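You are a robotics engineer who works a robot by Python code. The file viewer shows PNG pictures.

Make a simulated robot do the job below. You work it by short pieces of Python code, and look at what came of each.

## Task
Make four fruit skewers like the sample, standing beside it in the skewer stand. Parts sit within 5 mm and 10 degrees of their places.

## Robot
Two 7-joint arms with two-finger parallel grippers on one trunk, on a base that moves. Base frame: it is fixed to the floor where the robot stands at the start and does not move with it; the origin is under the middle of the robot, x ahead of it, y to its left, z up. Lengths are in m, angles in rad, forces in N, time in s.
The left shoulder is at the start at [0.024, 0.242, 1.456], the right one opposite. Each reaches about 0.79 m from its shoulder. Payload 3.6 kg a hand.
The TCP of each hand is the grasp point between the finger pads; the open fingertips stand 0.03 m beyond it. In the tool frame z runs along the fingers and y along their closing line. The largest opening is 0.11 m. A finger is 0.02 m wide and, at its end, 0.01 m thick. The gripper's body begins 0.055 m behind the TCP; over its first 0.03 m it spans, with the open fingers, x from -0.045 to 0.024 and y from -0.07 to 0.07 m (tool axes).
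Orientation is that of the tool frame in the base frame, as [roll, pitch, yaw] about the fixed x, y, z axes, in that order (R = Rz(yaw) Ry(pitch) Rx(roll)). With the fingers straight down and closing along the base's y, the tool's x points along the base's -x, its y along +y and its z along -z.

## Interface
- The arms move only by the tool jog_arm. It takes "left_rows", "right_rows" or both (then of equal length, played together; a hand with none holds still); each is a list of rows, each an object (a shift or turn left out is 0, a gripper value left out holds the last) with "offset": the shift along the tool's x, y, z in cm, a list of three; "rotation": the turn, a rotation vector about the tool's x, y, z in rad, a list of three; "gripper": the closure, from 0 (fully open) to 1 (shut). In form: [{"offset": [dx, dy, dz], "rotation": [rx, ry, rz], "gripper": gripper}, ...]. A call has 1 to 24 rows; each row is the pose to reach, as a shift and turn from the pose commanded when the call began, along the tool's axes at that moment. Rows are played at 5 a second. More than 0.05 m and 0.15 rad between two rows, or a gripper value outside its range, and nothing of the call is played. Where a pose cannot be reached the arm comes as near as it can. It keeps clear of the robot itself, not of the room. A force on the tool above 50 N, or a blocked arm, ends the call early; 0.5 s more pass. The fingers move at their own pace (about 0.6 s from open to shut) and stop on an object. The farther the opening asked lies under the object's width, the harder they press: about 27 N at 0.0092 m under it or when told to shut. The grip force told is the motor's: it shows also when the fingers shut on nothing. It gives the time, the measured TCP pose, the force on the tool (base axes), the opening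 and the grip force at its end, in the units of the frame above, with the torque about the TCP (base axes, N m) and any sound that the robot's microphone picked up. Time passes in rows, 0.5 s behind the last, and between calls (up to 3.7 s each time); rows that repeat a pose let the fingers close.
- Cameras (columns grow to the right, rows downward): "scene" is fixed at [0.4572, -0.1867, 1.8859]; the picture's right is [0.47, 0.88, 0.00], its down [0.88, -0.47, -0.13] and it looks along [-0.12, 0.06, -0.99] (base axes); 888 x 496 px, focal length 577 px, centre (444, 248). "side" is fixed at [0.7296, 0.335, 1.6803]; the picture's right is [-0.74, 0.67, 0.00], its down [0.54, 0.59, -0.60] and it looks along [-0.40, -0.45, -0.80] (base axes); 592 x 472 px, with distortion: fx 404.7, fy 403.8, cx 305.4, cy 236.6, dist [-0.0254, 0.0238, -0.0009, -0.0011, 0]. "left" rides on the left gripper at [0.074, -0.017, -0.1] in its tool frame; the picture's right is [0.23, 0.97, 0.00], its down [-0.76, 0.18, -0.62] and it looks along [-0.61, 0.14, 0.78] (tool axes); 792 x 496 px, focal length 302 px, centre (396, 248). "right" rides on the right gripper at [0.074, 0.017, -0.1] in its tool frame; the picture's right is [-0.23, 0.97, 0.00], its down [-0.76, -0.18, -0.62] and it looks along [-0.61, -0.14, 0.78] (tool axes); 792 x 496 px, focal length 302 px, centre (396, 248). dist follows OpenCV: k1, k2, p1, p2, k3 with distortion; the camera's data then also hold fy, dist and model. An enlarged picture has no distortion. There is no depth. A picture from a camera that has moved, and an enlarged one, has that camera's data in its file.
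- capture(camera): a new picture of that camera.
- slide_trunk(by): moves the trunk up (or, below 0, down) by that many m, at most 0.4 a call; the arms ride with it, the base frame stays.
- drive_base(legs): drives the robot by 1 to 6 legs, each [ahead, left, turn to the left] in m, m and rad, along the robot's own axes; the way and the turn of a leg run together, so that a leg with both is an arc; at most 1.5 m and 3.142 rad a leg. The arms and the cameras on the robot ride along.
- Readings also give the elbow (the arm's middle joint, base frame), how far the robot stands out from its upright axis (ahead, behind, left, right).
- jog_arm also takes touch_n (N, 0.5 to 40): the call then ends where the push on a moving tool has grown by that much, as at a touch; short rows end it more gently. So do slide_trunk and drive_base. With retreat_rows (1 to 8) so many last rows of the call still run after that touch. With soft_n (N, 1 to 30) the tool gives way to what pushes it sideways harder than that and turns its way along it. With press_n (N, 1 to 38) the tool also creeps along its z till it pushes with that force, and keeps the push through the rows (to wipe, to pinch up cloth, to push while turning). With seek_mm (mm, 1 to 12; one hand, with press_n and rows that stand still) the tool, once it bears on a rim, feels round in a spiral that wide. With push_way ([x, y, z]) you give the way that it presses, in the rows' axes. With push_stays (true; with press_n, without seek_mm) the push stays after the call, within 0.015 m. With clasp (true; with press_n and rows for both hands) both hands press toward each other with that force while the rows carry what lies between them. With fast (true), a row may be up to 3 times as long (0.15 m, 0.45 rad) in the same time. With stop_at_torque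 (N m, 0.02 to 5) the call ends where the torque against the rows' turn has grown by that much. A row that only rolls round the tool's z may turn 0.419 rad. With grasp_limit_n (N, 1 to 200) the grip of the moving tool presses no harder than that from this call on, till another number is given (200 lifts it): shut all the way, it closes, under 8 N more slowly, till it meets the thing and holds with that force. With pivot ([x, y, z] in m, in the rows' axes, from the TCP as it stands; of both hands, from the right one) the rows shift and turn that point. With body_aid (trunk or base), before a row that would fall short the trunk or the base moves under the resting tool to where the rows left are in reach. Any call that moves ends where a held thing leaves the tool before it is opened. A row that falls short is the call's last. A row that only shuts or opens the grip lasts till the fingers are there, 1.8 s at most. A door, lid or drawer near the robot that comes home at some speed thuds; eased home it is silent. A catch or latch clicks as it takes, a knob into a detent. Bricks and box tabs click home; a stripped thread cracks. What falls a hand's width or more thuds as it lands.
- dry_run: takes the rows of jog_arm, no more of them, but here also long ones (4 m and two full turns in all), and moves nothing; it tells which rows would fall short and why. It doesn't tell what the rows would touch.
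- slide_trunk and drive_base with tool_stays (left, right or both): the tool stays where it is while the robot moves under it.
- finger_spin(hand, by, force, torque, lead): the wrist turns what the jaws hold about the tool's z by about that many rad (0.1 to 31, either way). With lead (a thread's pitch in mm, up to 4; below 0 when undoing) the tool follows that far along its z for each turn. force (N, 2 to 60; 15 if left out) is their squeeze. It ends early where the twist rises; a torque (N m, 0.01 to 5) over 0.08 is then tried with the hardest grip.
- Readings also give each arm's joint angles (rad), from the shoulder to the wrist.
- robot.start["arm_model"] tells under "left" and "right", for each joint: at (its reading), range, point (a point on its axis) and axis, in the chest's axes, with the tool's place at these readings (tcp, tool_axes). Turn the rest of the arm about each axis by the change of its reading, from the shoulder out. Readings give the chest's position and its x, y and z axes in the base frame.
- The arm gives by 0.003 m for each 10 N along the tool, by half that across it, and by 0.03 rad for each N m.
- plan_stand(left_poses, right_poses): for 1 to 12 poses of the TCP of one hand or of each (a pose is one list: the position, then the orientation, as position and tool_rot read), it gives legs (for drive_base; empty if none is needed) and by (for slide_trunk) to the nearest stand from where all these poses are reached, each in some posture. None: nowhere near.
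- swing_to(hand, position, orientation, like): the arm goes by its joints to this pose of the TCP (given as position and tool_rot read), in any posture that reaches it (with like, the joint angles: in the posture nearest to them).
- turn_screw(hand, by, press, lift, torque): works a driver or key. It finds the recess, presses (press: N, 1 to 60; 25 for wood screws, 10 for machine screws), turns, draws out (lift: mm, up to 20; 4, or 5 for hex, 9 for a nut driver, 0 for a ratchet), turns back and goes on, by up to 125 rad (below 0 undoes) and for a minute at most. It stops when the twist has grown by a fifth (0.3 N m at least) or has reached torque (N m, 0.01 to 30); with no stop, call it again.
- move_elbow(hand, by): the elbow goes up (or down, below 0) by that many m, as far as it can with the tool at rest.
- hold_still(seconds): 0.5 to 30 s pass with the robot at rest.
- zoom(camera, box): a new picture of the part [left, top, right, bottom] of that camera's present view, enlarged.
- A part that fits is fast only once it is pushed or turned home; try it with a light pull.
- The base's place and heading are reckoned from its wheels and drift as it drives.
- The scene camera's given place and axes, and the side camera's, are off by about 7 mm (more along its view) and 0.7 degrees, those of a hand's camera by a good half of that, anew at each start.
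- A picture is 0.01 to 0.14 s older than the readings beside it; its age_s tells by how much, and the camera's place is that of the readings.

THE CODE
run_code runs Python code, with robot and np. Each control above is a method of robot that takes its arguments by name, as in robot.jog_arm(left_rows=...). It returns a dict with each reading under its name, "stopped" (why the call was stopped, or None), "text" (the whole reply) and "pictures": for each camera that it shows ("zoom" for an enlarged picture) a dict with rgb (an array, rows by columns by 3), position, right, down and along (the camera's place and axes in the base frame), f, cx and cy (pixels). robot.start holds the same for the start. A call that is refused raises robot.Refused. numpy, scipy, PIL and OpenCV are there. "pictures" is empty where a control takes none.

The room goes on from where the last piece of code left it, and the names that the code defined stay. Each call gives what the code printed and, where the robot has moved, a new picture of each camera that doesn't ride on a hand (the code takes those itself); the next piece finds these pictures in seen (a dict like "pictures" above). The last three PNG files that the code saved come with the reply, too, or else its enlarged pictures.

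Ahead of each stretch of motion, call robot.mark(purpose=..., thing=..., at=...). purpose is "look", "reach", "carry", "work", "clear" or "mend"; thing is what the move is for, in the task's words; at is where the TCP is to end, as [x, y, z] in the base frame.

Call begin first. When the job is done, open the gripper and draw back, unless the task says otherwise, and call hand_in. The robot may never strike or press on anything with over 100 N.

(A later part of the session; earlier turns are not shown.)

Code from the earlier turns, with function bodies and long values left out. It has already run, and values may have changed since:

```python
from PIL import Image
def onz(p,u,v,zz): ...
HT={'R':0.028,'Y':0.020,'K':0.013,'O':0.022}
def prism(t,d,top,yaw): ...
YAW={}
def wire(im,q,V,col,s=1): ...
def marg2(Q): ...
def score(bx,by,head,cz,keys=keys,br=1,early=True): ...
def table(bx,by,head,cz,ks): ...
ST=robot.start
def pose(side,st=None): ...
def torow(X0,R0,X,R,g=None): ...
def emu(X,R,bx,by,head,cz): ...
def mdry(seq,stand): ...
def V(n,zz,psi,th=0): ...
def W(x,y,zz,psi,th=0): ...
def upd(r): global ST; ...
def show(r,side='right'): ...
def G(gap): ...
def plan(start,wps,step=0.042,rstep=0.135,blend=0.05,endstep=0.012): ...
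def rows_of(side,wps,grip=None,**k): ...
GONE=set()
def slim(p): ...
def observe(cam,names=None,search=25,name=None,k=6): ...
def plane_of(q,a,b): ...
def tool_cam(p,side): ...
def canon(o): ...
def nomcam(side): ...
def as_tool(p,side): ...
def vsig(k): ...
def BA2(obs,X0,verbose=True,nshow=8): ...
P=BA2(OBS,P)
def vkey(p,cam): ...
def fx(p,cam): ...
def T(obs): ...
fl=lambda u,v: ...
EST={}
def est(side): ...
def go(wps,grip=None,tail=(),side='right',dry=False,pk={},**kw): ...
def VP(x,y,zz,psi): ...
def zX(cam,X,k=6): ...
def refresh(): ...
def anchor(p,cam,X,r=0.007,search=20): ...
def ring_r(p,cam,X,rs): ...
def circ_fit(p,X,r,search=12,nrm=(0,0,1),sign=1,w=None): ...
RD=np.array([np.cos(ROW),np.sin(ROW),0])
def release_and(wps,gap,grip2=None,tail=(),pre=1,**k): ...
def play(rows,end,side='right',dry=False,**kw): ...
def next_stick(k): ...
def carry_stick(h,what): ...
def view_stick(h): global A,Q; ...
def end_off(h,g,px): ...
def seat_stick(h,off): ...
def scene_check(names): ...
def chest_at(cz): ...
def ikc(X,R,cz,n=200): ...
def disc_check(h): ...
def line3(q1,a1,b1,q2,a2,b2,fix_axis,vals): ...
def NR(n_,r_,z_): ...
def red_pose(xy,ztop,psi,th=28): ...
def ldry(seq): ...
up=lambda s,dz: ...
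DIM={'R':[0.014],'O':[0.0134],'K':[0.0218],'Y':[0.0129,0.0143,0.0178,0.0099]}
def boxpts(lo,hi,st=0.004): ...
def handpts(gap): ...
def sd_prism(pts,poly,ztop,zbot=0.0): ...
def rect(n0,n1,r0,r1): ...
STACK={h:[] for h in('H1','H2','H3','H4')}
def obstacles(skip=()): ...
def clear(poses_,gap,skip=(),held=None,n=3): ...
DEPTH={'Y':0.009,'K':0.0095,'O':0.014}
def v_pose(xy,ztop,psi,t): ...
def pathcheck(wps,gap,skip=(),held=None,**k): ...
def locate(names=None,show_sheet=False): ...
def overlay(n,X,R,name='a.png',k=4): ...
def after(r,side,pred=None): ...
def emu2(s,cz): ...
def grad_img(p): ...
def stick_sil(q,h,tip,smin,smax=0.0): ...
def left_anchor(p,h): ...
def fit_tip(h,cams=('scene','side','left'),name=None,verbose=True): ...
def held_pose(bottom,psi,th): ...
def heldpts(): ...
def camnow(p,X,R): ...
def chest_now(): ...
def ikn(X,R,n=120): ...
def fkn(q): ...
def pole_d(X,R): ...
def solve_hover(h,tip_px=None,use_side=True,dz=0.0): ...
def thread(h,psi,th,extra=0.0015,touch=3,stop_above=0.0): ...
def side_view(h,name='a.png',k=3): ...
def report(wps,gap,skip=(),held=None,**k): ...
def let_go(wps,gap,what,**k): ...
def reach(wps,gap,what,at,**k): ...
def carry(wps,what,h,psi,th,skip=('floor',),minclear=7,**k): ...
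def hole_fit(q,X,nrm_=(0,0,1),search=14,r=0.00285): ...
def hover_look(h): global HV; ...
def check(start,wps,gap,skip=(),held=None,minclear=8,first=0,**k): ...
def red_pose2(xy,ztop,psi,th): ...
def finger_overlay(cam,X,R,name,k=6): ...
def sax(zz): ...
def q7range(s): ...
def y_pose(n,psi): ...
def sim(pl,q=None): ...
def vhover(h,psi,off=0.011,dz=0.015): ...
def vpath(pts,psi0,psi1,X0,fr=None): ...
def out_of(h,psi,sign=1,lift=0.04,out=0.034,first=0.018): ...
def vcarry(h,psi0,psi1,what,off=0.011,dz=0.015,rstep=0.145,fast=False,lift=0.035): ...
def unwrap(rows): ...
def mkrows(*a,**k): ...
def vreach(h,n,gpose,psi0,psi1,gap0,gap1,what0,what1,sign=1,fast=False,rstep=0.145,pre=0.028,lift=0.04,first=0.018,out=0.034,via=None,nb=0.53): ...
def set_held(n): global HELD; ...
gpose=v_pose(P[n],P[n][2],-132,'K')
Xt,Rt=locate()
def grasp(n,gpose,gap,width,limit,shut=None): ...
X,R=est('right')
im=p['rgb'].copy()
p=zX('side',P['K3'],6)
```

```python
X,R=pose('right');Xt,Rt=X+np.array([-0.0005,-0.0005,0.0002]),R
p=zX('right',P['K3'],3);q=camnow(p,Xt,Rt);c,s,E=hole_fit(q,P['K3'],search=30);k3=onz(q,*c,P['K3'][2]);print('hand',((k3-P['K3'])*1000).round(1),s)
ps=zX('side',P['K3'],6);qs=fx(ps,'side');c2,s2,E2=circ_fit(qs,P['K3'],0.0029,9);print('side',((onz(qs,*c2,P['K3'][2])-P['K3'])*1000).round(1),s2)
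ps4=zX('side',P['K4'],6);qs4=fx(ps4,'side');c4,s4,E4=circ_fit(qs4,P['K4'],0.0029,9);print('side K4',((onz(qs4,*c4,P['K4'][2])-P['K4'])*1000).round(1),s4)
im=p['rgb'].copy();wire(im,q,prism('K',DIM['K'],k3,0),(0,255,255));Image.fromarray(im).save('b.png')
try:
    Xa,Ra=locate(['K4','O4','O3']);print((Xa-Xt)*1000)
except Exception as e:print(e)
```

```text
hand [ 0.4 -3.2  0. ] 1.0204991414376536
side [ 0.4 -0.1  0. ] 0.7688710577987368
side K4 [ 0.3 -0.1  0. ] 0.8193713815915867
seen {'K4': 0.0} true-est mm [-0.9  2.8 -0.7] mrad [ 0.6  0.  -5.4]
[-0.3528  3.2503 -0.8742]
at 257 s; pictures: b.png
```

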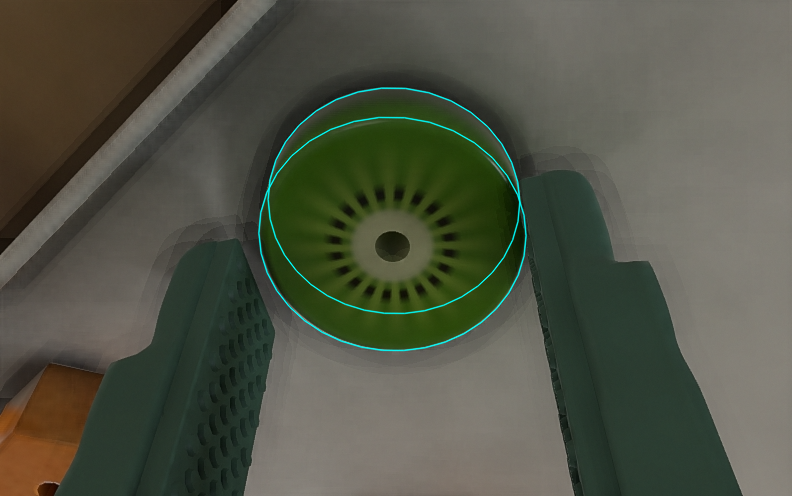

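```python
EST['right']=(Xa,Ra)
Xt,Rt=locate(['K3','K4']);EST['right']=(Xt,Rt);print(Xt,gpose[0])
robot.mark(purpose='mend',thing='kiwi slice',at=list(map(float,gpose[0])))
rows=[torow(Xt,Rt,Xt,Rt,G(0.054)),torow(Xt,Rt,np.r_[gpose[0][:2],Xt[2]-0.002],gpose[1],G(0.054)),torow(Xt,Rt,gpose[0]+[0,0,0.002],gpose[1],G(0.054)),torow(Xt,Rt,*gpose,G(0.054)),torow(Xt,Rt,*gpose,1.0),torow(Xt,Rt,*gpose,1.0)]
r=play(rows,gpose,grasp_limit_n=3)
print(r['stopped'])
refresh();X,R=est('right');p=zX('right',P['K3'],3);im=p['rgb'].copy();wire(im,camnow(p,X,R),prism('K',DIM['K'],P['K3'],0),(0,255,255));Image.fromarray(im).save('b.png')
```

```text
seen {'K3': 0.02, 'K4': 0.01} true-est mm [ 0.1 -0.   0.5] mrad [-0.1 -0.7  1.5]
[ 0.4401 -0.4769  0.8064] [ 0.4386 -0.4778  0.7959]
t 259.9 stop: None X [ 0.4382 -0.4802  0.7959] psi -131.84 zax [ 0.0007  0.0047 -1.    ] F [0.1, -0.3, -0.2] gap 0.0403 grip 2.3 q [-0.26, 1.223, -0.386, 1.189, 1.726, -0.92, -0.494] elb [0.2309, -0.4739, 1.1909] chest 1.3114
None
at 260 s; pictures: scene, side, b.png
```

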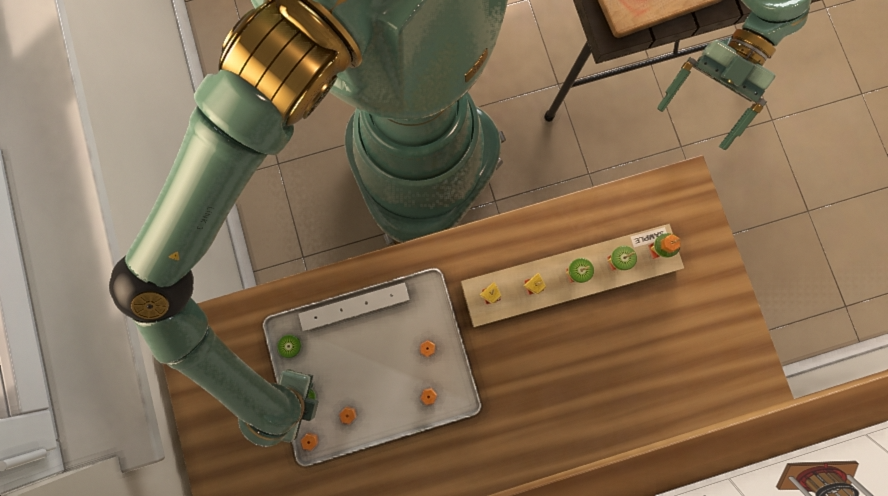

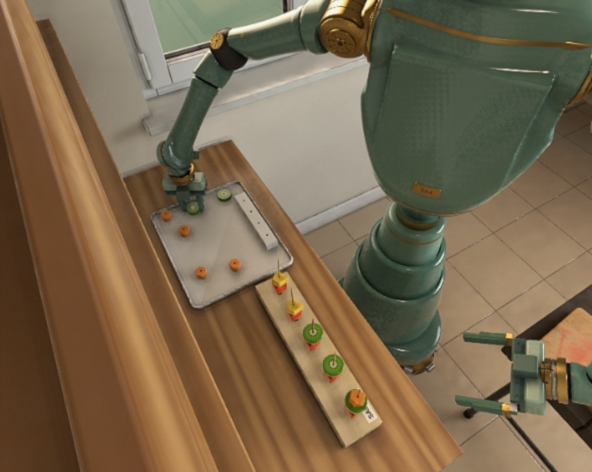

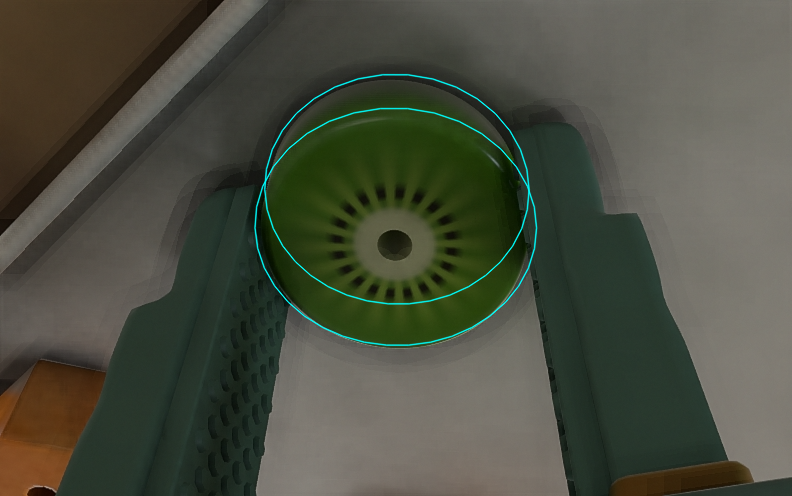

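```python
def grasp(n,gpose,gap,width,limit):
    EST['right']=(Xt,Rt);print('clear',clear([gpose],gap,[n]))
    r=go([(gpose[0]+[0,0,0.014],gpose[1]),gpose],grip=G(gap),tail=[1.0,1.0],pk=dict(step=0.016,blend=0.005,endstep=0.008),grasp_limit_n=limit)
    assert not r['stopped'] and abs(ST['right_finger_gap']-width)<0.0022 and ST['right_grip_force']>1.2,'grasp is off'
    set_held(n)
set_held('K3')
r=vcarry('H2',-132,-193,'kiwi slice',off=0.023,dz=0.016)
```

```text
sim end q [ 0.83  0.62 -0.88  1.71  1.75 -2.23  2.26] min margin 0.55 at 9 [ 0.42  1.06 -0.58  1.97  1.71 -1.96  1.57] max err 0.0002
sim end q [ 0.65  0.52 -0.87  1.6   1.43 -2.    2.07] min margin 0.86 at 0 [ 0.65  0.52 -0.87  1.6   1.43 -2.    2.07] max err 0.0
rows 15 clear [('stickH2', 16.0, 13), ('stickH1', 19.9, 10), ('O4', 45.3, 0)] pole 0.332
t 263.4 stop: None X [ 0.4866 -0.008   0.9855] psi 166.96 zax [ 0.0064  0.0053 -1.    ] F [-0.3, -0.3, -1.4] gap 0.0396 grip 1.4 q [0.843, 0.632, -0.892, 1.726, 1.758, -2.211, 2.262] elb [0.3714, -0.2705, 1.1345] chest 1.3097
at 263 s; pictures: scene, side
```

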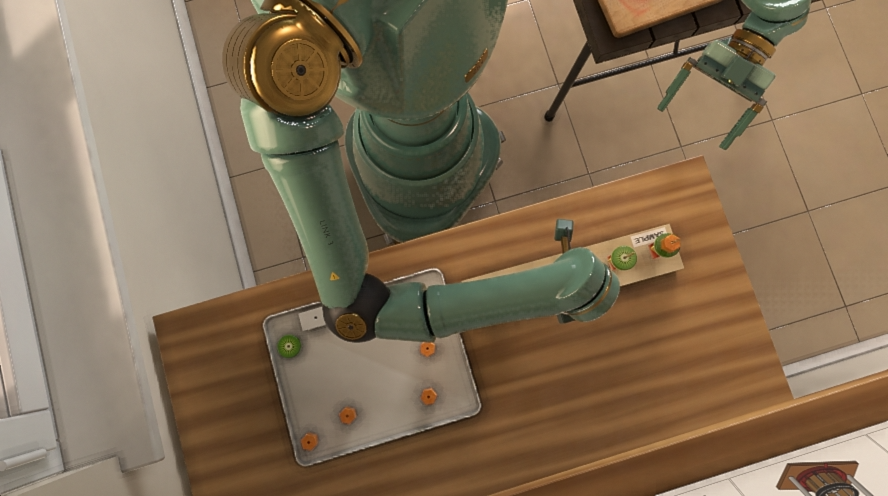

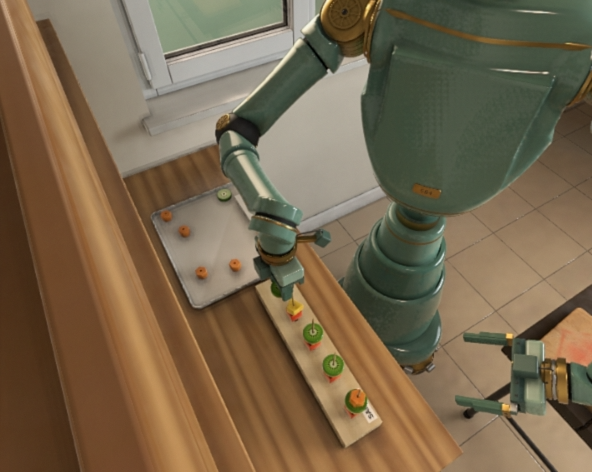

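```python
hover_look('H2')
```

```text
hole in hand moved mm [-0.49 -0.33 -0.  ] score 0.74
side hole off px [-7.8  4.1] 0.34 -> mm at that height [ 3.  -0.6  0. ]
at 263 s; pictures: s.png
```

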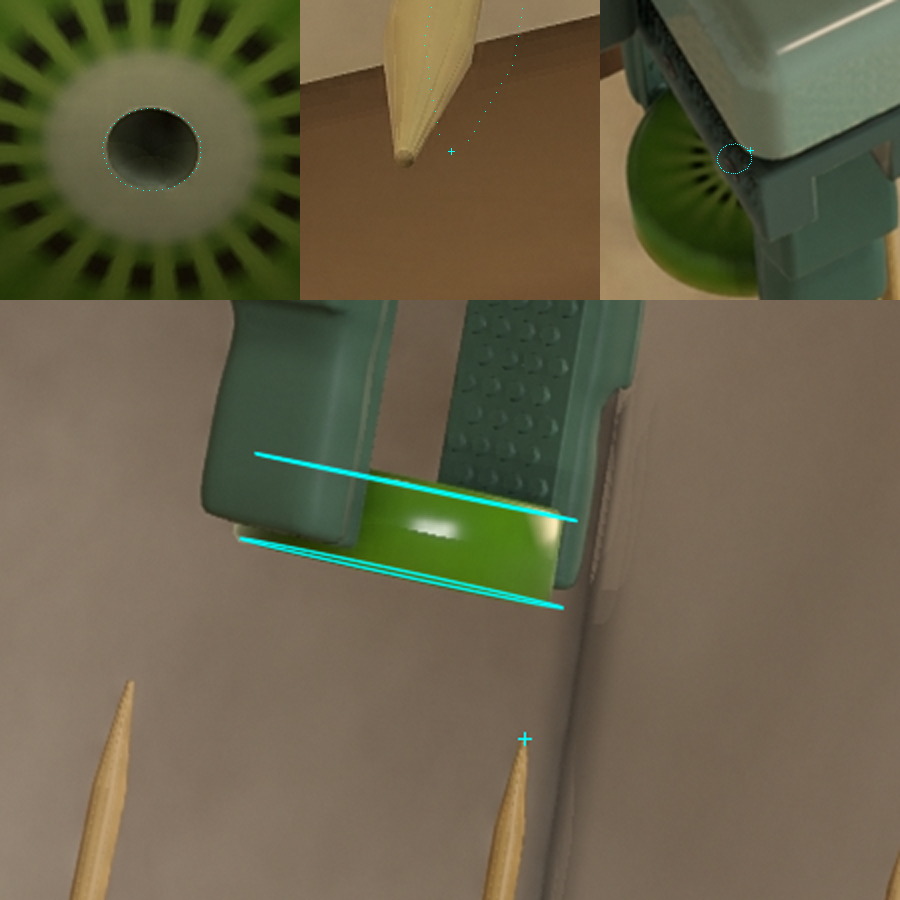

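```python
solve_hover('H2',(404,160),use_side=False,dz=0.0004)
r=thread('H2',-193,0,extra=0.0,touch=2,stop_above=0.0005)
print(r['stopped'], ST['right_finger_gap'])
side_view('H2',k=4)
```

```text
right says [0.5 1.9 0. ]
hand correction mm [0.4  1.95 0.39]
t 268.5 stop: None X [0.4615 0.0018 0.8945] psi 166.84 zax [-0.0065  0.0031 -1.    ] F [0.2, 0.7, 0.7] gap 0.0397 grip 1.3 q [0.653, 0.531, -0.874, 1.609, 1.443, -2.004, 2.08] elb [0.333, -0.2593, 1.0857] chest 1.3106
bottom above seat by reading mm 1.2 rows 17
None 0.0397
at 268 s; pictures: scene, side, a.png
```

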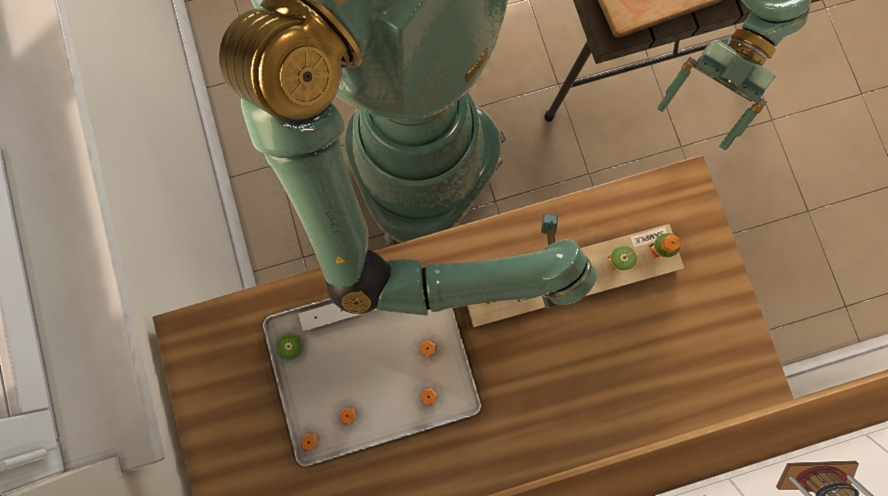

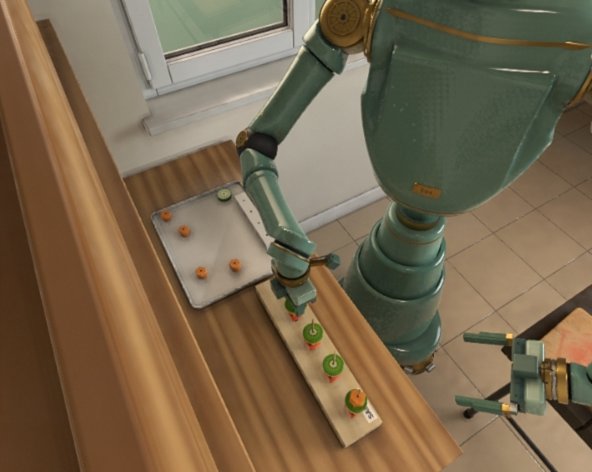

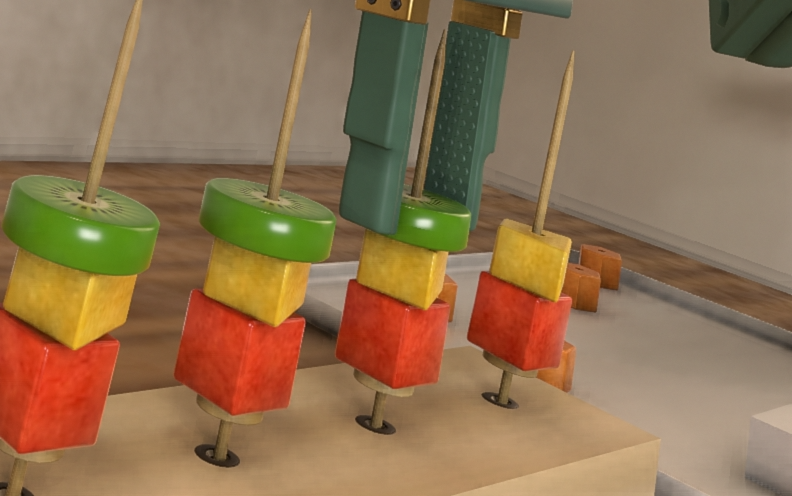

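```python
STACK['H2'].append('K');HELD=None
n='K4';gpose=v_pose(P[n],P[n][2],-120,'K')
X,R=est('right');wA=out_of('H2',-193,-1);w1=wA[-1][0]
print({k:(round(v[1],4)) for k,v in obstacles(()).items()})
def tryvia(pts,psi0,psi1,gap):
    L=np.cumsum([np.linalg.norm(b-a) for a,b in zip([w1]+pts[:-1],pts)]);wB=vpath(pts,psi0,psi1,w1,list(L/L[-1]));pl=plan(wA[-1],wB,blend=0.045,rstep=0.145)
    print(len(pl),clear(pl,gap),[round(pole_d(p[0],p[1]),3) for p in pl]);q=sim(plan((X,R),wA+wB,rstep=0.145));sim([gpose],q)
end=gpose[0]+[0,0,0.026]
tryvia([NR(0.53,w1@RD-0.03,w1[2]),NR(0.53,-0.05,0.895),end],-193,-120,0.054)
tryvia([NR(0.53,w1@RD-0.03,w1[2]),NR(0.53,-0.05,0.895),NR(0.50,-0.27,0.832),end],-193,-120,0.054)
```

```text
{'K4': np.float64(0.7755), 'O1': np.float64(0.7845), 'O2': np.float64(0.7845), 'O3': np.float64(0.7845), 'O4': np.float64(0.7845), 'rimF': 0.7728, 'rimN': 0.7728, 'rimL': 0.7728, 'rimR': 0.7728, 'holder': 0.7915, 'stand': 0.7945, 'floor': 0.7625, 'shelf': 1.3, 'stickH1': 0.935, 'fruitH1': 0.861, 'stickH2': 0.935, 'fruitH2': 0.874, 'stickH3': 0.935, 'fruitH3': 0.874, 'stickH4': 0.935, 'fruitH4': 0.874, 'stickH5': 0.935, 'fruitH5': 0.896}
15 [('holder', 4.1, 13), ('K4', 17.3, 14), ('rimR', 22.8, 14)] [np.float64(0.564), np.float64(0.555), np.float64(0.529), np.float64(0.502), np.float64(0.475), np.float64(0.448), np.float64(0.421), np.float64(0.395), np.float64(0.372), np.float64(0.352), np.float64(0.336), np.float64(0.323), np.float64(0.315), np.float64(0.312), np.float64(0.312)]
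sim end q [-0.5   1.61 -0.74  1.66  1.43 -0.32 -0.28] min margin 0.65 at 15 [-0.5   1.61 -0.74  1.66  1.43 -0.32 -0.28] max err 0.0001
sim end q [-0.47  1.49 -0.71  1.57  1.45 -0.4  -0.34] min margin 0.69 at 0 [-0.47  1.49 -0.71  1.57  1.45 -0.4  -0.34] max err 0.0
15 [('holder', 2.0, 13), ('K4', 17.3, 14), ('rimR', 22.8, 14)] [np.float64(0.564), np.float64(0.554), np.float64(0.528), np.float64(0.5), np.float64(0.474), np.float64(0.448), np.float64(0.424), np.float64(0.402), np.float64(0.384), np.float64(0.368), np.float64(0.354), np.float64(0.339), np.float64(0.324), np.float64(0.315), np.float64(0.312)]
sim end q [-0.55  1.61 -0.69  1.66  1.44 -0.32 -0.28] min margin 0.6 at 15 [-0.55  1.61 -0.69  1.66  1.44 -0.32 -0.28] max err 0.0001
sim end q [-0.52  1.48 -0.65  1.57  1.45 -0.41 -0.35] min margin 0.64 at 0 [-0.52  1.48 -0.65  1.57  1.45 -0.41 -0.35] max err 0.0
at 268 s; pictures: none, as the robot has not moved
```

```python
end=gpose[0]+[0,0,0.028]
for v in (NR(0.48,-0.335,0.84),NR(0.485,-0.35,0.84),NR(0.47,-0.33,0.842)):
    tryvia([NR(0.53,w1@RD-0.03,w1[2]),NR(0.53,-0.05,0.895),v,end],-193,-120,0.054)
```

```text
15 [('holder', 8.2, 13), ('K4', 19.2, 14), ('rimR', 24.5, 14)] [np.float64(0.564), np.float64(0.554), np.float64(0.528), np.float64(0.5), np.float64(0.473), np.float64(0.446), np.float64(0.419), np.float64(0.393), np.float64(0.371), np.float64(0.351), np.float64(0.335), np.float64(0.324), np.float64(0.315), np.float64(0.311), np.float64(0.31)]
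sim end q [-0.51  1.61 -0.74  1.67  1.44 -0.31 -0.28] min margin 0.64 at 15 [-0.51  1.61 -0.74  1.67  1.44 -0.31 -0.28] max err 0.0001
sim end q [-0.47  1.48 -0.7   1.57  1.45 -0.4  -0.34] min margin 0.68 at 0 [-0.47  1.48 -0.7   1.57  1.45 -0.4  -0.34] max err 0.0
15 [('holder', 10.8, 13), ('K4', 19.2, 14), ('rimR', 24.5, 14)] [np.float64(0.563), np.float64(0.554), np.float64(0.527), np.float64(0.498), np.float64(0.471), np.float64(0.444), np.float64(0.416), np.float64(0.391), np.float64(0.368), np.float64(0.349), np.float64(0.334), np.float64(0.323), np.float64(0.315), np.float64(0.311), np.float64(0.31)]
sim end q [-0.51  1.61 -0.73  1.67  1.44 -0.31 -0.28] min margin 0.64 at 16 [-0.51  1.61 -0.73  1.67  1.44 -0.31 -0.28] max err 0.0001
sim end q [-0.48  1.48 -0.69  1.57  1.45 -0.4  -0.34] min margin 0.67 at 0 [-0.48  1.48 -0.69  1.57  1.45 -0.4  -0.34] max err 0.0
15 [('holder', 8.2, 13), ('K4', 19.2, 14), ('rimR', 24.5, 14)] [np.float64(0.564), np.float64(0.554), np.float64(0.529), np.float64(0.501), np.float64(0.474), np.float64(0.447), np.float64(0.419), np.float64(0.394), np.float64(0.37), np.float64(0.35), np.float64(0.333), np.float64(0.32), np.float64(0.312), np.float64(0.31), np.float64(0.31)]
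sim end q [-0.5   1.61 -0.75  1.67  1.44 -0.31 -0.28] min margin 0.66 at 15 [-0.5   1.61 -0.75  1.67  1.44 -0.31 -0.28] max err 0.0002
sim end q [-0.46  1.49 -0.71  1.57  1.45 -0.4  -0.34] min margin 0.69 at 0 [-0.46  1.49 -0.71  1.57  1.45 -0.4  -0.34] max err 0.0
at 268 s; pictures: none, as the robot has not moved
```

```python
vreach('H2',n,gpose,-193,-120,0.054,0.054,'kiwi slice','kiwi slice',sign=-1,via=lambda w1,end:[NR(0.53,w1@RD-0.03,w1[2]),NR(0.53,-0.05,0.895),NR(0.495,-0.36,0.842)])
refresh();Xt,Rt=locate();overlay(n,Xt,Rt,'b.png');side_view('H2',k=3)
tp,ims=fit_tip('H1',name='t.png')
```

```text
rows 3 clear [('stickH2', 19.8, 0), ('fruitH3', 20.7, 0), ('fruitH1', 26.5, 0)] pole 0.568
15 [('holder', 13.6, 13), ('K4', 19.2, 14), ('rimR', 24.5, 14)] pole 0.31
sim end q [-0.52  1.62 -0.73  1.67  1.44 -0.31 -0.28] min margin 0.63 at 16 [-0.52  1.62 -0.73  1.67  1.44 -0.31 -0.28] max err 0.0001
sim end q [-0.48  1.48 -0.69  1.57  1.45 -0.4  -0.34] min margin 0.67 at 0 [-0.48  1.48 -0.69  1.57  1.45 -0.4  -0.34] max err 0.0
t 269.7 stop: None X [ 0.4939 -0.0076  0.9357] psi 166.84 zax [-0.0065  0.0031 -1.    ] F [-0.2, -0.2, -0.8] gap 0.054 grip 0.0 q [0.747, 0.567, -0.848, 1.59, 1.578, -2.093, 2.084] elb [0.3559, -0.2603, 1.1107] chest 1.3106
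t 273.3 stop: None X [ 0.3365 -0.4604  0.8258] psi -120.21 zax [-0.0019 -0.0001 -1.    ] F [0.0, 1.1, -0.8] gap 0.054 grip 0.1 q [-0.497, 1.628, -0.764, 1.681, 1.417, -0.295, -0.257] elb [0.2696, -0.4838, 1.2967] chest 1.3109
["right joints allow a turn about the tool's z of: [3.316, -3.316]"]
seen {'K4': 0.0, 'O4': 0.01} true-est mm [-1.5  0.5  1.5] mrad [ 0.4 -2.5 -1.7]
H1 tip-socket mm [-8.6 -4.5] [0.99 1.16 0.63]
at 273 s; pictures: scene, side, b.png, a.png, t.png
```

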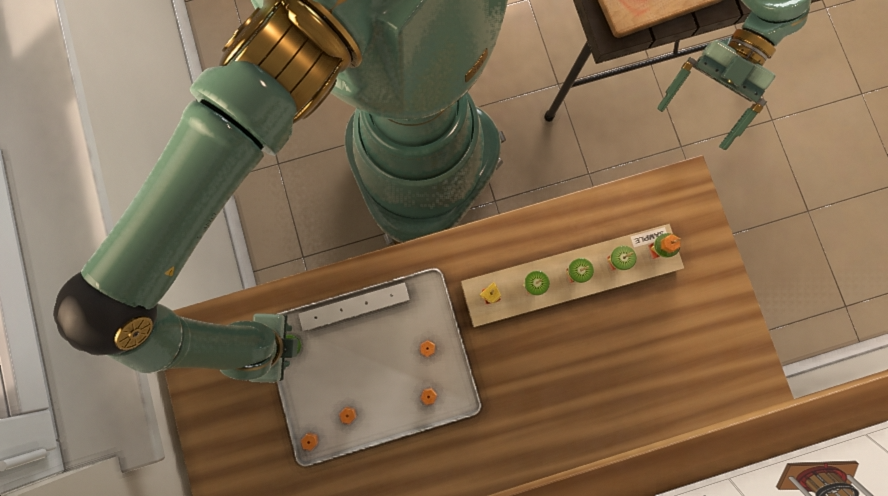

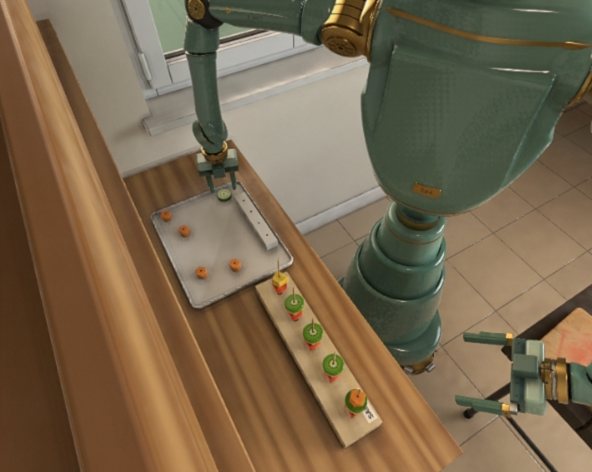

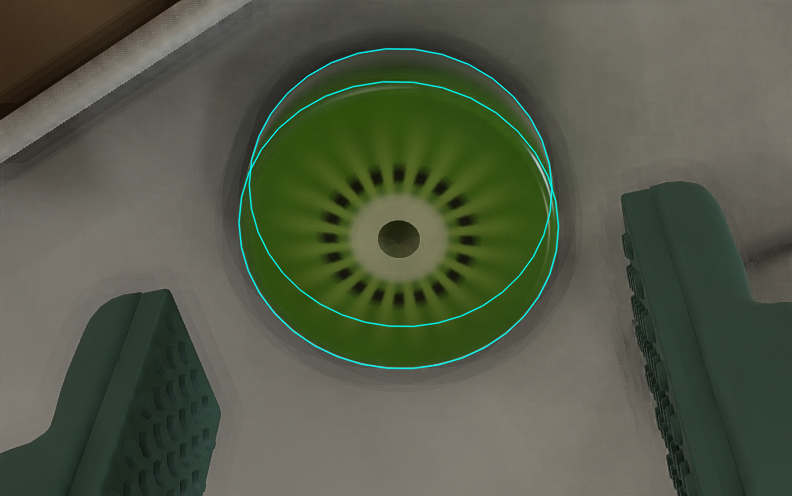

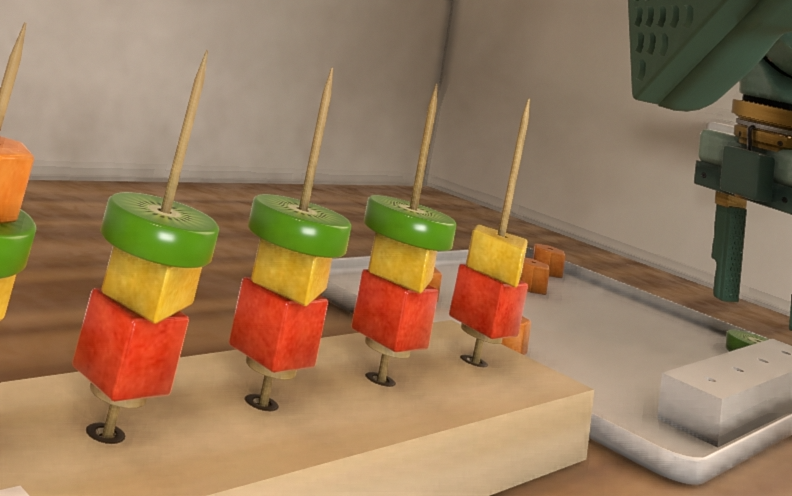

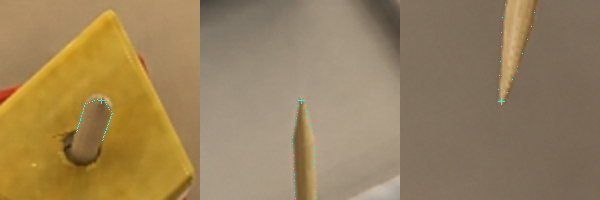

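```python
def vcarry2(h,psi0,psi1,what,mid,off=0.023,dz=0.016,rstep=0.145,start=None,run=True,skip=()):
    X,R=start or est('right');hov=vhover(h,psi1,off,dz)
    pts=mid(X,hov[0])+[hov[0]];L=np.cumsum([0]+[np.linalg.norm(b-a) for a,b in zip(pts[:-1],pts[1:])]);wps=vpath(pts,psi0,psi1,X,list(L/L[-1]));wps[0]=(wps[0][0],R,0.02)
    k=dict(blend=0.045,rstep=rstep);pl=plan((X,R),wps,**k);q=sim(plan(est('right'),[(X,R)])+pl if start else pl);st=held_pose(np.r_[P[h][:2],0.8118+sum(HT[t] for t in STACK[h])],psi1,0);sim([st],q)
    print([round(float(pole_d(p[0],p[1])),3) for p in pl]);print(len(pl),clear(pl[1:],0.04,['floor']+list(skip),heldpts()))
    if not run:return
    check((X,R),wps,ST['right_finger_gap'],['floor','rimF','rimL','rimR'],heldpts(),first=1,**k)
    rows,end=mkrows(wps,**k);robot.mark(purpose='carry',thing=what,at=list(map(float,st[0])))
    return play(rows,end)
HELD=dict(t='K',top=np.array([0,0,0.0205]),ax=np.array([0,0,-1.]),dir=np.array([1.,0,0]))
mid=lambda X,H:[X+[0,0,0.026],NR(0.50,-0.34,0.84),NR(0.50,-0.16,0.915),NR(0.48,-0.055,H[2])]
vcarry2('H1',-120,-193,'kiwi slice',mid,start=gpose,run=False,skip=['K4'])
HELD=None
```

```text
sim end q [ 0.67  0.87 -0.8   1.97  1.78 -2.15  2.23] min margin 0.48 at 12 [ 0.43  1.1  -0.61  2.03  1.72 -1.94  1.73] max err 0.0002
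sim end q [ 0.49  0.75 -0.79  1.82  1.45 -1.94  2.03] min margin 0.69 at 0 [ 0.49  0.75 -0.79  1.82  1.45 -1.94  2.03] max err 0.0
[0.321, 0.314, 0.321, 0.324, 0.325, 0.331, 0.342, 0.355, 0.368, 0.382, 0.4, 0.428, 0.453, 0.468]
14 [('holder', 14.1, 0), ('stickH1', 16.0, 12), ('rimR', 28.2, 0)]
at 273 s; pictures: none, as the robot has not moved
```

```python
grasp('K4',gpose,0.054,0.0402,3)
r=vcarry2('H1',-120,-193,'kiwi slice',mid)
```

```text
clear [('floor', 3.5, 0), ('rimR', 12.3, 0), ('holder', 13.7, 0)]
t 276.1 stop: None X [ 0.3403 -0.4617  0.7955] psi -119.86 zax [-0.005   0.0006 -1.    ] F [0.8, -0.3, 0.1] gap 0.0391 grip 1.1 q [-0.449, 1.482, -0.721, 1.553, 1.499, -0.403, -0.396] elb [0.2441, -0.4889, 1.2588] chest 1.3109
["right joints allow a turn about the tool's z of: [3.316, -2.618]"]
Traceback (most recent call last):
  File "code145", line 1, in <module>
    grasp('K4',gpose,0.054,0.0402,3)
    ~~~~~^^^^^^^^^^^^^^^^^^^^^^^^^^^
  File "code138", line 4, in grasp
    assert not r['stopped'] and abs(ST['right_finger_gap']-width)<0.0022 and ST['right_grip_force']>1.2,'grasp is off'
           ^^^^^^^^^^^^^^^^^^^^^^^^^^^^^^^^^^^^^^^^^^^^^^^^^^^^^^^^^^^^^^^^^^^^^^^^^^^^^^^^^^^^^^^^^^^^
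AssertionError: grasp is off
at 276 s; pictures: scene, side
```

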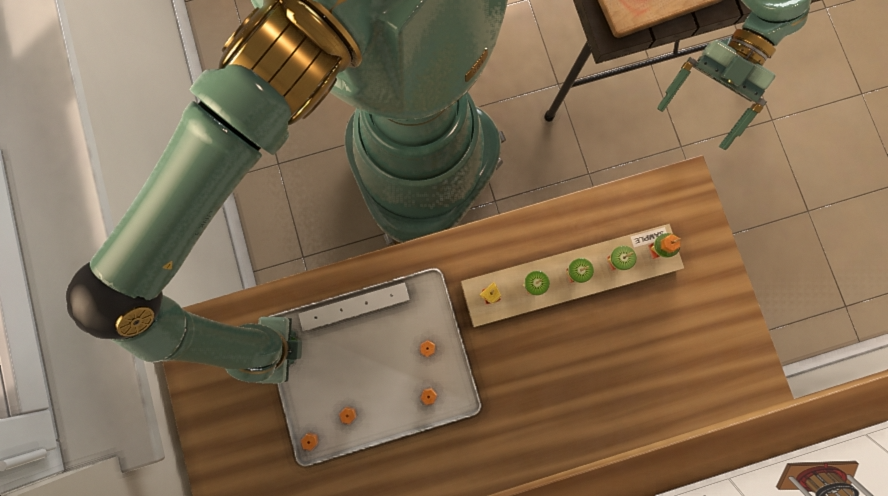

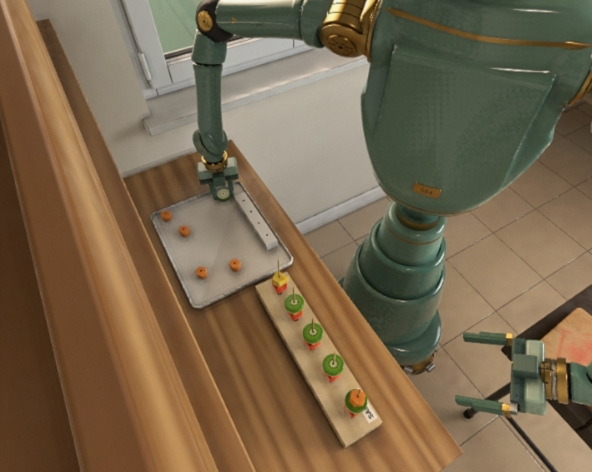

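```python
refresh();X,R=est('right');p=zX('right',P['K4'],3);im=p['rgb'].copy();wire(im,camnow(p,X,R),prism('K',DIM['K'],P['K4'],0),(0,255,255));Image.fromarray(im).save('b.png')
c=robot.capture(camera='right');print({k:v for k,v in c.items() if 'grip' in k or 'gap' in k})
```

```text
{}
at 276 s; pictures: b.png
```

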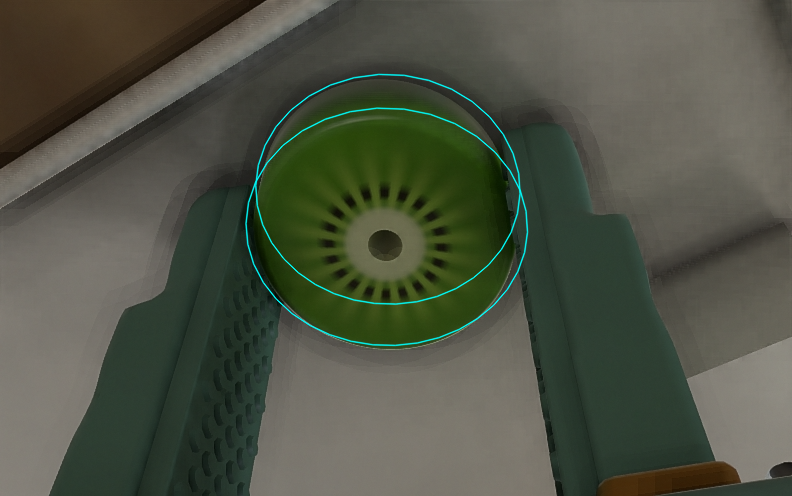

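```python
set_held('K4')
r=vcarry2('H1',-120,-193,'kiwi slice',mid)
```

```text
sim end q [ 0.67  0.87 -0.8   1.96  1.78 -2.15  2.23] min margin 0.48 at 10 [ 0.43  1.11 -0.62  2.03  1.72 -1.94  1.73] max err 0.0002
sim end q [ 0.49  0.75 -0.79  1.82  1.45 -1.94  2.03] min margin 0.7 at 0 [ 0.49  0.75 -0.79  1.82  1.45 -1.94  2.03] max err 0.0
[0.321, 0.314, 0.321, 0.324, 0.325, 0.331, 0.342, 0.355, 0.368, 0.382, 0.4, 0.428, 0.453, 0.468]
14 [('holder', 14.1, 0), ('stickH1', 16.0, 12), ('rimR', 28.2, 0)]
rows 14 clear [('holder', 14.5, 0), ('stickH1', 16.0, 12), ('rimN', 55.0, 0)] pole 0.314
t 279.5 stop: None X [ 0.4567 -0.0899  0.9812] psi 167.36 zax [-0.0028  0.0012 -1.    ] F [-0.3, 0.4, -0.1] gap 0.0394 grip 1.1 q [0.656, 0.88, -0.789, 1.963, 1.768, -2.131, 2.199] elb [0.3392, -0.3544, 1.1445] chest 1.3111
at 279 s; pictures: scene, side
```

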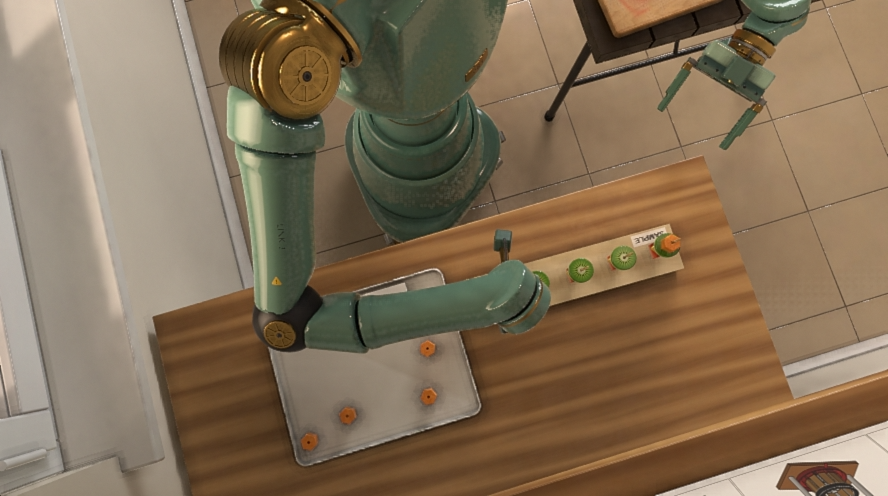

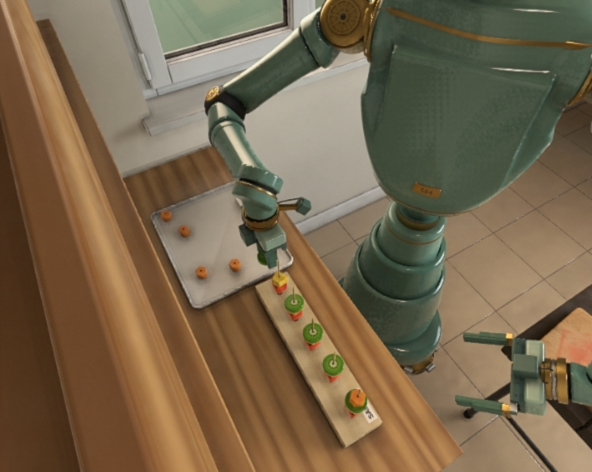

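```python
hover_look('H1')
```

```text
hole in hand moved mm [-0.75 -0.48 -0.  ] score 0.8
side hole off px [-7.8  3.3] 0.12 -> mm at that height [ 3.  -0.8  0. ]
at 279 s; pictures: s.png
```

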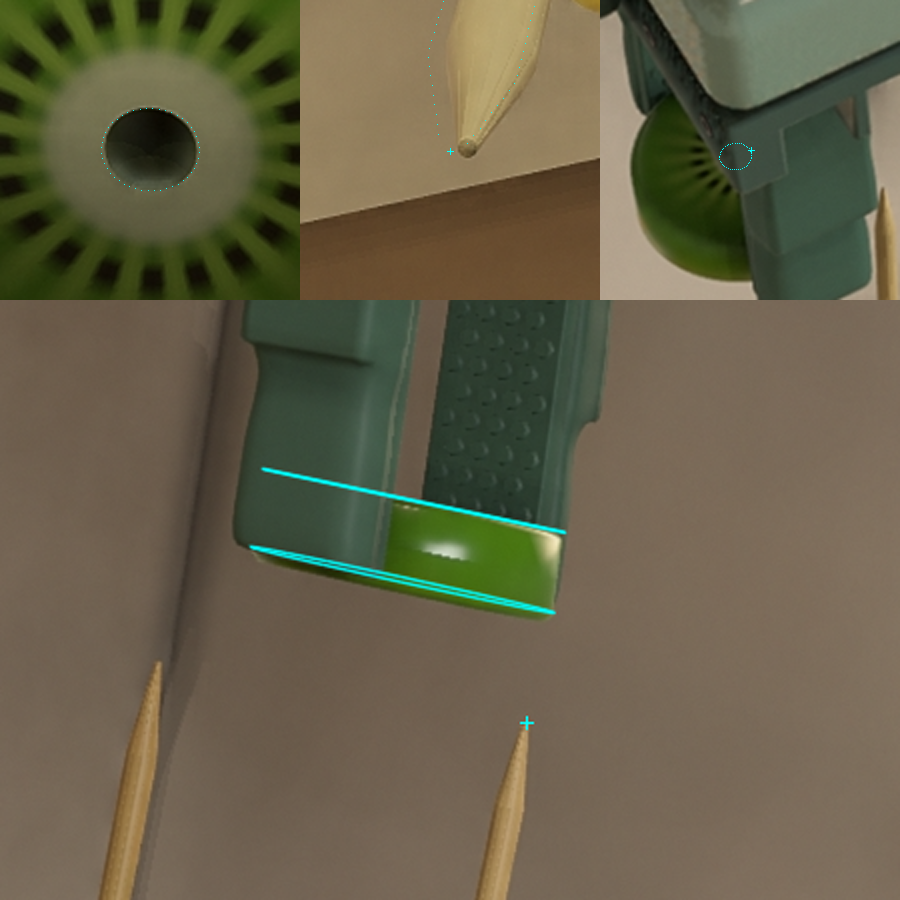

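```python
solve_hover('H1',(467,148),use_side=False,dz=-0.0012)
r=thread('H1',-193,0,extra=0.0,touch=2,stop_above=0.0005)
print(r['stopped'], ST['right_finger_gap'])
side_view('H1',k=5)
```

```text
right says [-0.2 -0.7  0. ]
hand correction mm [ 0.17 -0.91 -1.19]
t 284.6 stop: None X [ 0.4421 -0.076   0.8955] psi 166.9 zax [-0.0047  0.0017 -1.    ] F [-0.5, 0.7, 0.5] gap 0.0394 grip 1.6 q [0.497, 0.757, -0.805, 1.827, 1.461, -1.936, 2.044] elb [0.3139, -0.335, 1.1008] chest 1.3104
bottom above seat by reading mm 2.2 rows 17
None 0.0394
at 285 s; pictures: scene, side, a.png
```

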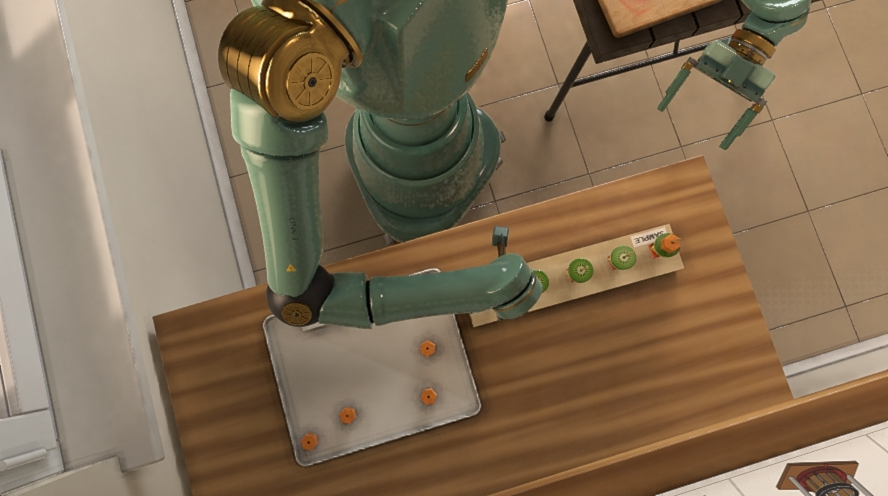

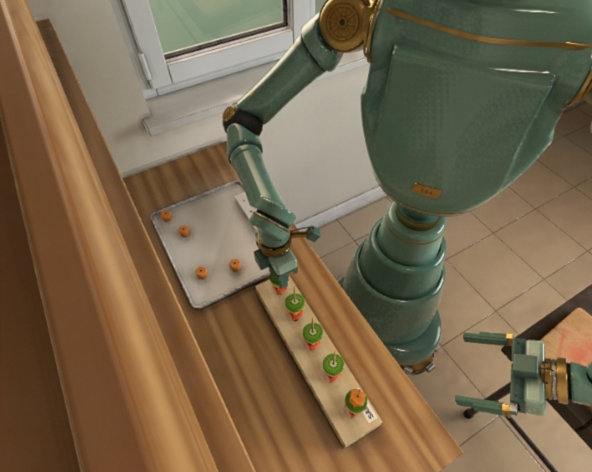

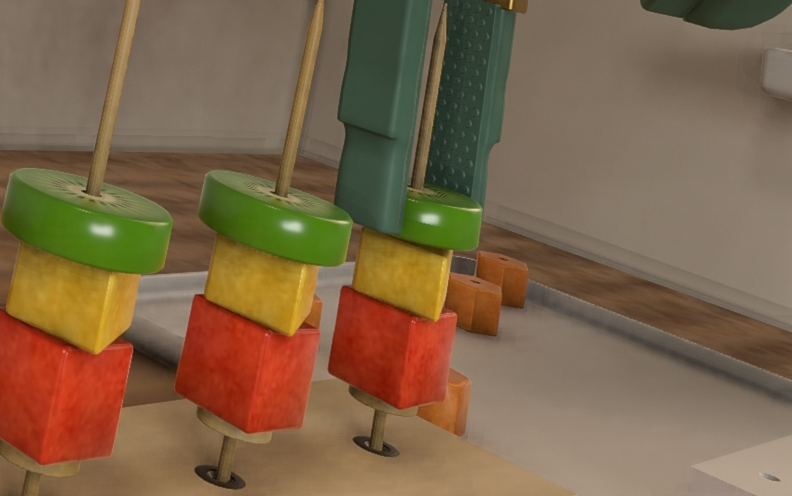

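```python
STACK['H1'].append('K');HELD=None
print(DIM['O'],DEPTH,HT)
for n in ('O1','O2','O3','O4'):
    a=np.degrees(YAW[n])
    for k in range(-5,-1):
        psi=a+90+60*k
        g=v_pose(P[n],P[n][2],psi,'O');print(n,round(psi,1),clear([g],0.040,[n,'floor']),'pole',round(pole_d(*g),3))
n='O4';psi=np.degrees(YAW[n])+90-240;gpose=v_pose(P[n],P[n][2],psi,'O');print(psi)
X,R=est('right');wA=out_of('H1',-193,-1);w1=wA[-1][0];end=gpose[0]+[0,0,0.032]
tryvia([NR(0.52,w1@RD-0.05,w1[2]-0.005),NR(0.56,-0.2,0.875),end],-193,psi,0.054)
```

```text
[0.0134] {'Y': 0.009, 'K': 0.0095, 'O': 0.014} {'R': 0.028, 'Y': 0.02, 'K': 0.013, 'O': 0.022}
O1 -151.8 [('rimL', 32.8, 0), ('O2', 44.4, 0), ('fruitH1', 53.2, 0)] pole 0.464
O1 -91.8 [('O2', 41.2, 0), ('rimL', 46.2, 0), ('holder', 60.8, 0)] pole 0.464
O1 -31.8 [('rimL', 30.4, 0), ('fruitH1', 58.9, 0), ('O2', 59.2, 0)] pole 0.464
O1 28.2 [('rimL', 32.8, 0), ('O2', 44.4, 0), ('fruitH1', 53.2, 0)] pole 0.464
O2 -169.3 [('rimF', 29.7, 0), ('O1', 51.1, 0), ('rimL', 52.3, 0)] pole 0.487
O2 -109.3 [('rimF', 20.2, 0), ('O1', 37.7, 0), ('rimL', 70.2, 0)] pole 0.487
O2 -49.3 [('rimF', 25.1, 0), ('rimL', 53.7, 0), ('O1', 54.6, 0)] pole 0.487
O2 10.7 [('rimF', 29.7, 0), ('O1', 51.1, 0), ('rimL', 52.3, 0)] pole 0.487
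O3 -191.1 [('O4', 35.8, 0), ('rimF', 47.7, 0), ('rimR', 79.3, 0)] pole 0.415
O3 -131.1 [('rimF', 27.8, 0), ('O4', 43.1, 0), ('rimR', 87.3, 0)] pole 0.415
O3 -71.1 [('rimF', 28.2, 0), ('O4', 49.4, 0), ('rimR', 86.1, 0)] pole 0.415
O3 -11.1 [('O4', 35.8, 0), ('rimF', 47.7, 0), ('rimR', 79.3, 0)] pole 0.415
O4 -190.9 [('rimR', -0.3, 0), ('rimF', 21.0, 0), ('O3', 35.8, 0)] pole 0.416
O4 -130.9 [('rimF', 1.2, 0), ('rimR', 6.9, 0), ('O3', 43.2, 0)] pole 0.416
O4 -70.9 [('rimF', 1.6, 0), ('rimR', 5.5, 0), ('O3', 49.4, 0)] pole 0.416
O4 -10.9 [('rimR', -0.3, 0), ('rimF', 21.0, 0), ('O3', 35.8, 0)] pole 0.416
-130.9
12 [('O4', 22.2, 10), ('stickH1', 26.8, 0), ('O3', 29.6, 9)] [np.float64(0.485), np.float64(0.47), np.float64(0.448), np.float64(0.427), np.float64(0.409), np.float64(0.395), np.float64(0.385), np.float64(0.379), np.float64(0.378), np.float64(0.381), np.float64(0.387), np.float64(0.392)]
sim end q [ 0.13  1.11 -0.35  0.85  1.72 -1.27 -0.64] min margin 0.66 at 0 [ 0.52  0.77 -0.8   1.85  1.51 -1.98  2.07] max err 0.0001
sim end q [ 0.26  1.   -0.37  0.64  1.65 -1.24 -0.77] min margin 0.61 at 0 [ 0.26  1.   -0.37  0.64  1.65 -1.24 -0.77] max err 0.0001
at 285 s; pictures: none, as the robot has not moved
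```

```python
DEPTH['O']=0.009
n='O4';psiO=np.degrees(YAW[n])+90-240;gpose=v_pose(P[n],P[n][2],psiO,'O');print(clear([gpose],0.035,[n,'floor']))
vreach('H1',n,gpose,-193,psiO,0.054,0.035,'kiwi slice','orange piece',sign=-1,pre=0.028,via=lambda w1,end:[NR(0.52,w1@RD-0.05,w1[2]-0.005),NR(0.56,-0.2,0.88)])
refresh();Xt,Rt=locate();overlay(n,Xt,Rt,'b.png');side_view('H2',k=3)
tp,ims=fit_tip('H4',name='t.png')
```

```text
[('rimF', 4.3, 0), ('rimR', 8.5, 0), ('O3', 45.7, 0)]
rows 3 clear [('stickH1', 19.9, 0), ('fruitH2', 20.6, 0), ('stickH2', 29.2, 0)] pole 0.494
12 [('O4', 23.4, 11), ('stickH1', 26.8, 0), ('fruitH1', 29.8, 0)] pole 0.376
sim end q [ 0.12  1.11 -0.34  0.85  1.73 -1.27 -0.64] min margin 0.66 at 0 [ 0.52  0.77 -0.8   1.85  1.51 -1.98  2.07] max err 0.0001
sim end q [ 0.23  1.02 -0.37  0.68  1.66 -1.24 -0.75] min margin 0.65 at 0 [ 0.23  1.02 -0.37  0.68  1.66 -1.24 -0.75] max err 0.0001
t 286.1 stop: None X [ 0.474  -0.0835  0.9346] psi 166.9 zax [-0.0047  0.0017 -1.    ] F [0.1, 0.2, -0.3] gap 0.0544 grip 0.0 q [0.6, 0.796, -0.782, 1.806, 1.604, -2.019, 2.044] elb [0.3352, -0.336, 1.1197] chest 1.3104
t 288.9 stop: None X [ 0.5147 -0.5038  0.8352] psi -130.86 zax [-0.004   0.0008 -1.    ] F [0.2, 0.1, 1.1] gap 0.0353 grip 0.0 q [0.117, 1.11, -0.325, 0.852, 1.723, -1.285, -0.644] elb [0.2686, -0.4413, 1.1657] chest 1.3108
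["right joints allow a turn about the tool's z of: [3.665, -2.269]"]
seen {'O1': 0.0, 'O3': 0.01, 'O4': 0.01} true-est mm [-0.8  0.3  1. ] mrad [-0.1  4.   2.3]
H4 tip-socket mm [-7.  -6.1] [1.04 1.26 0.63]
at 289 s; pictures: scene, side, b.png, a.png, t.png
```

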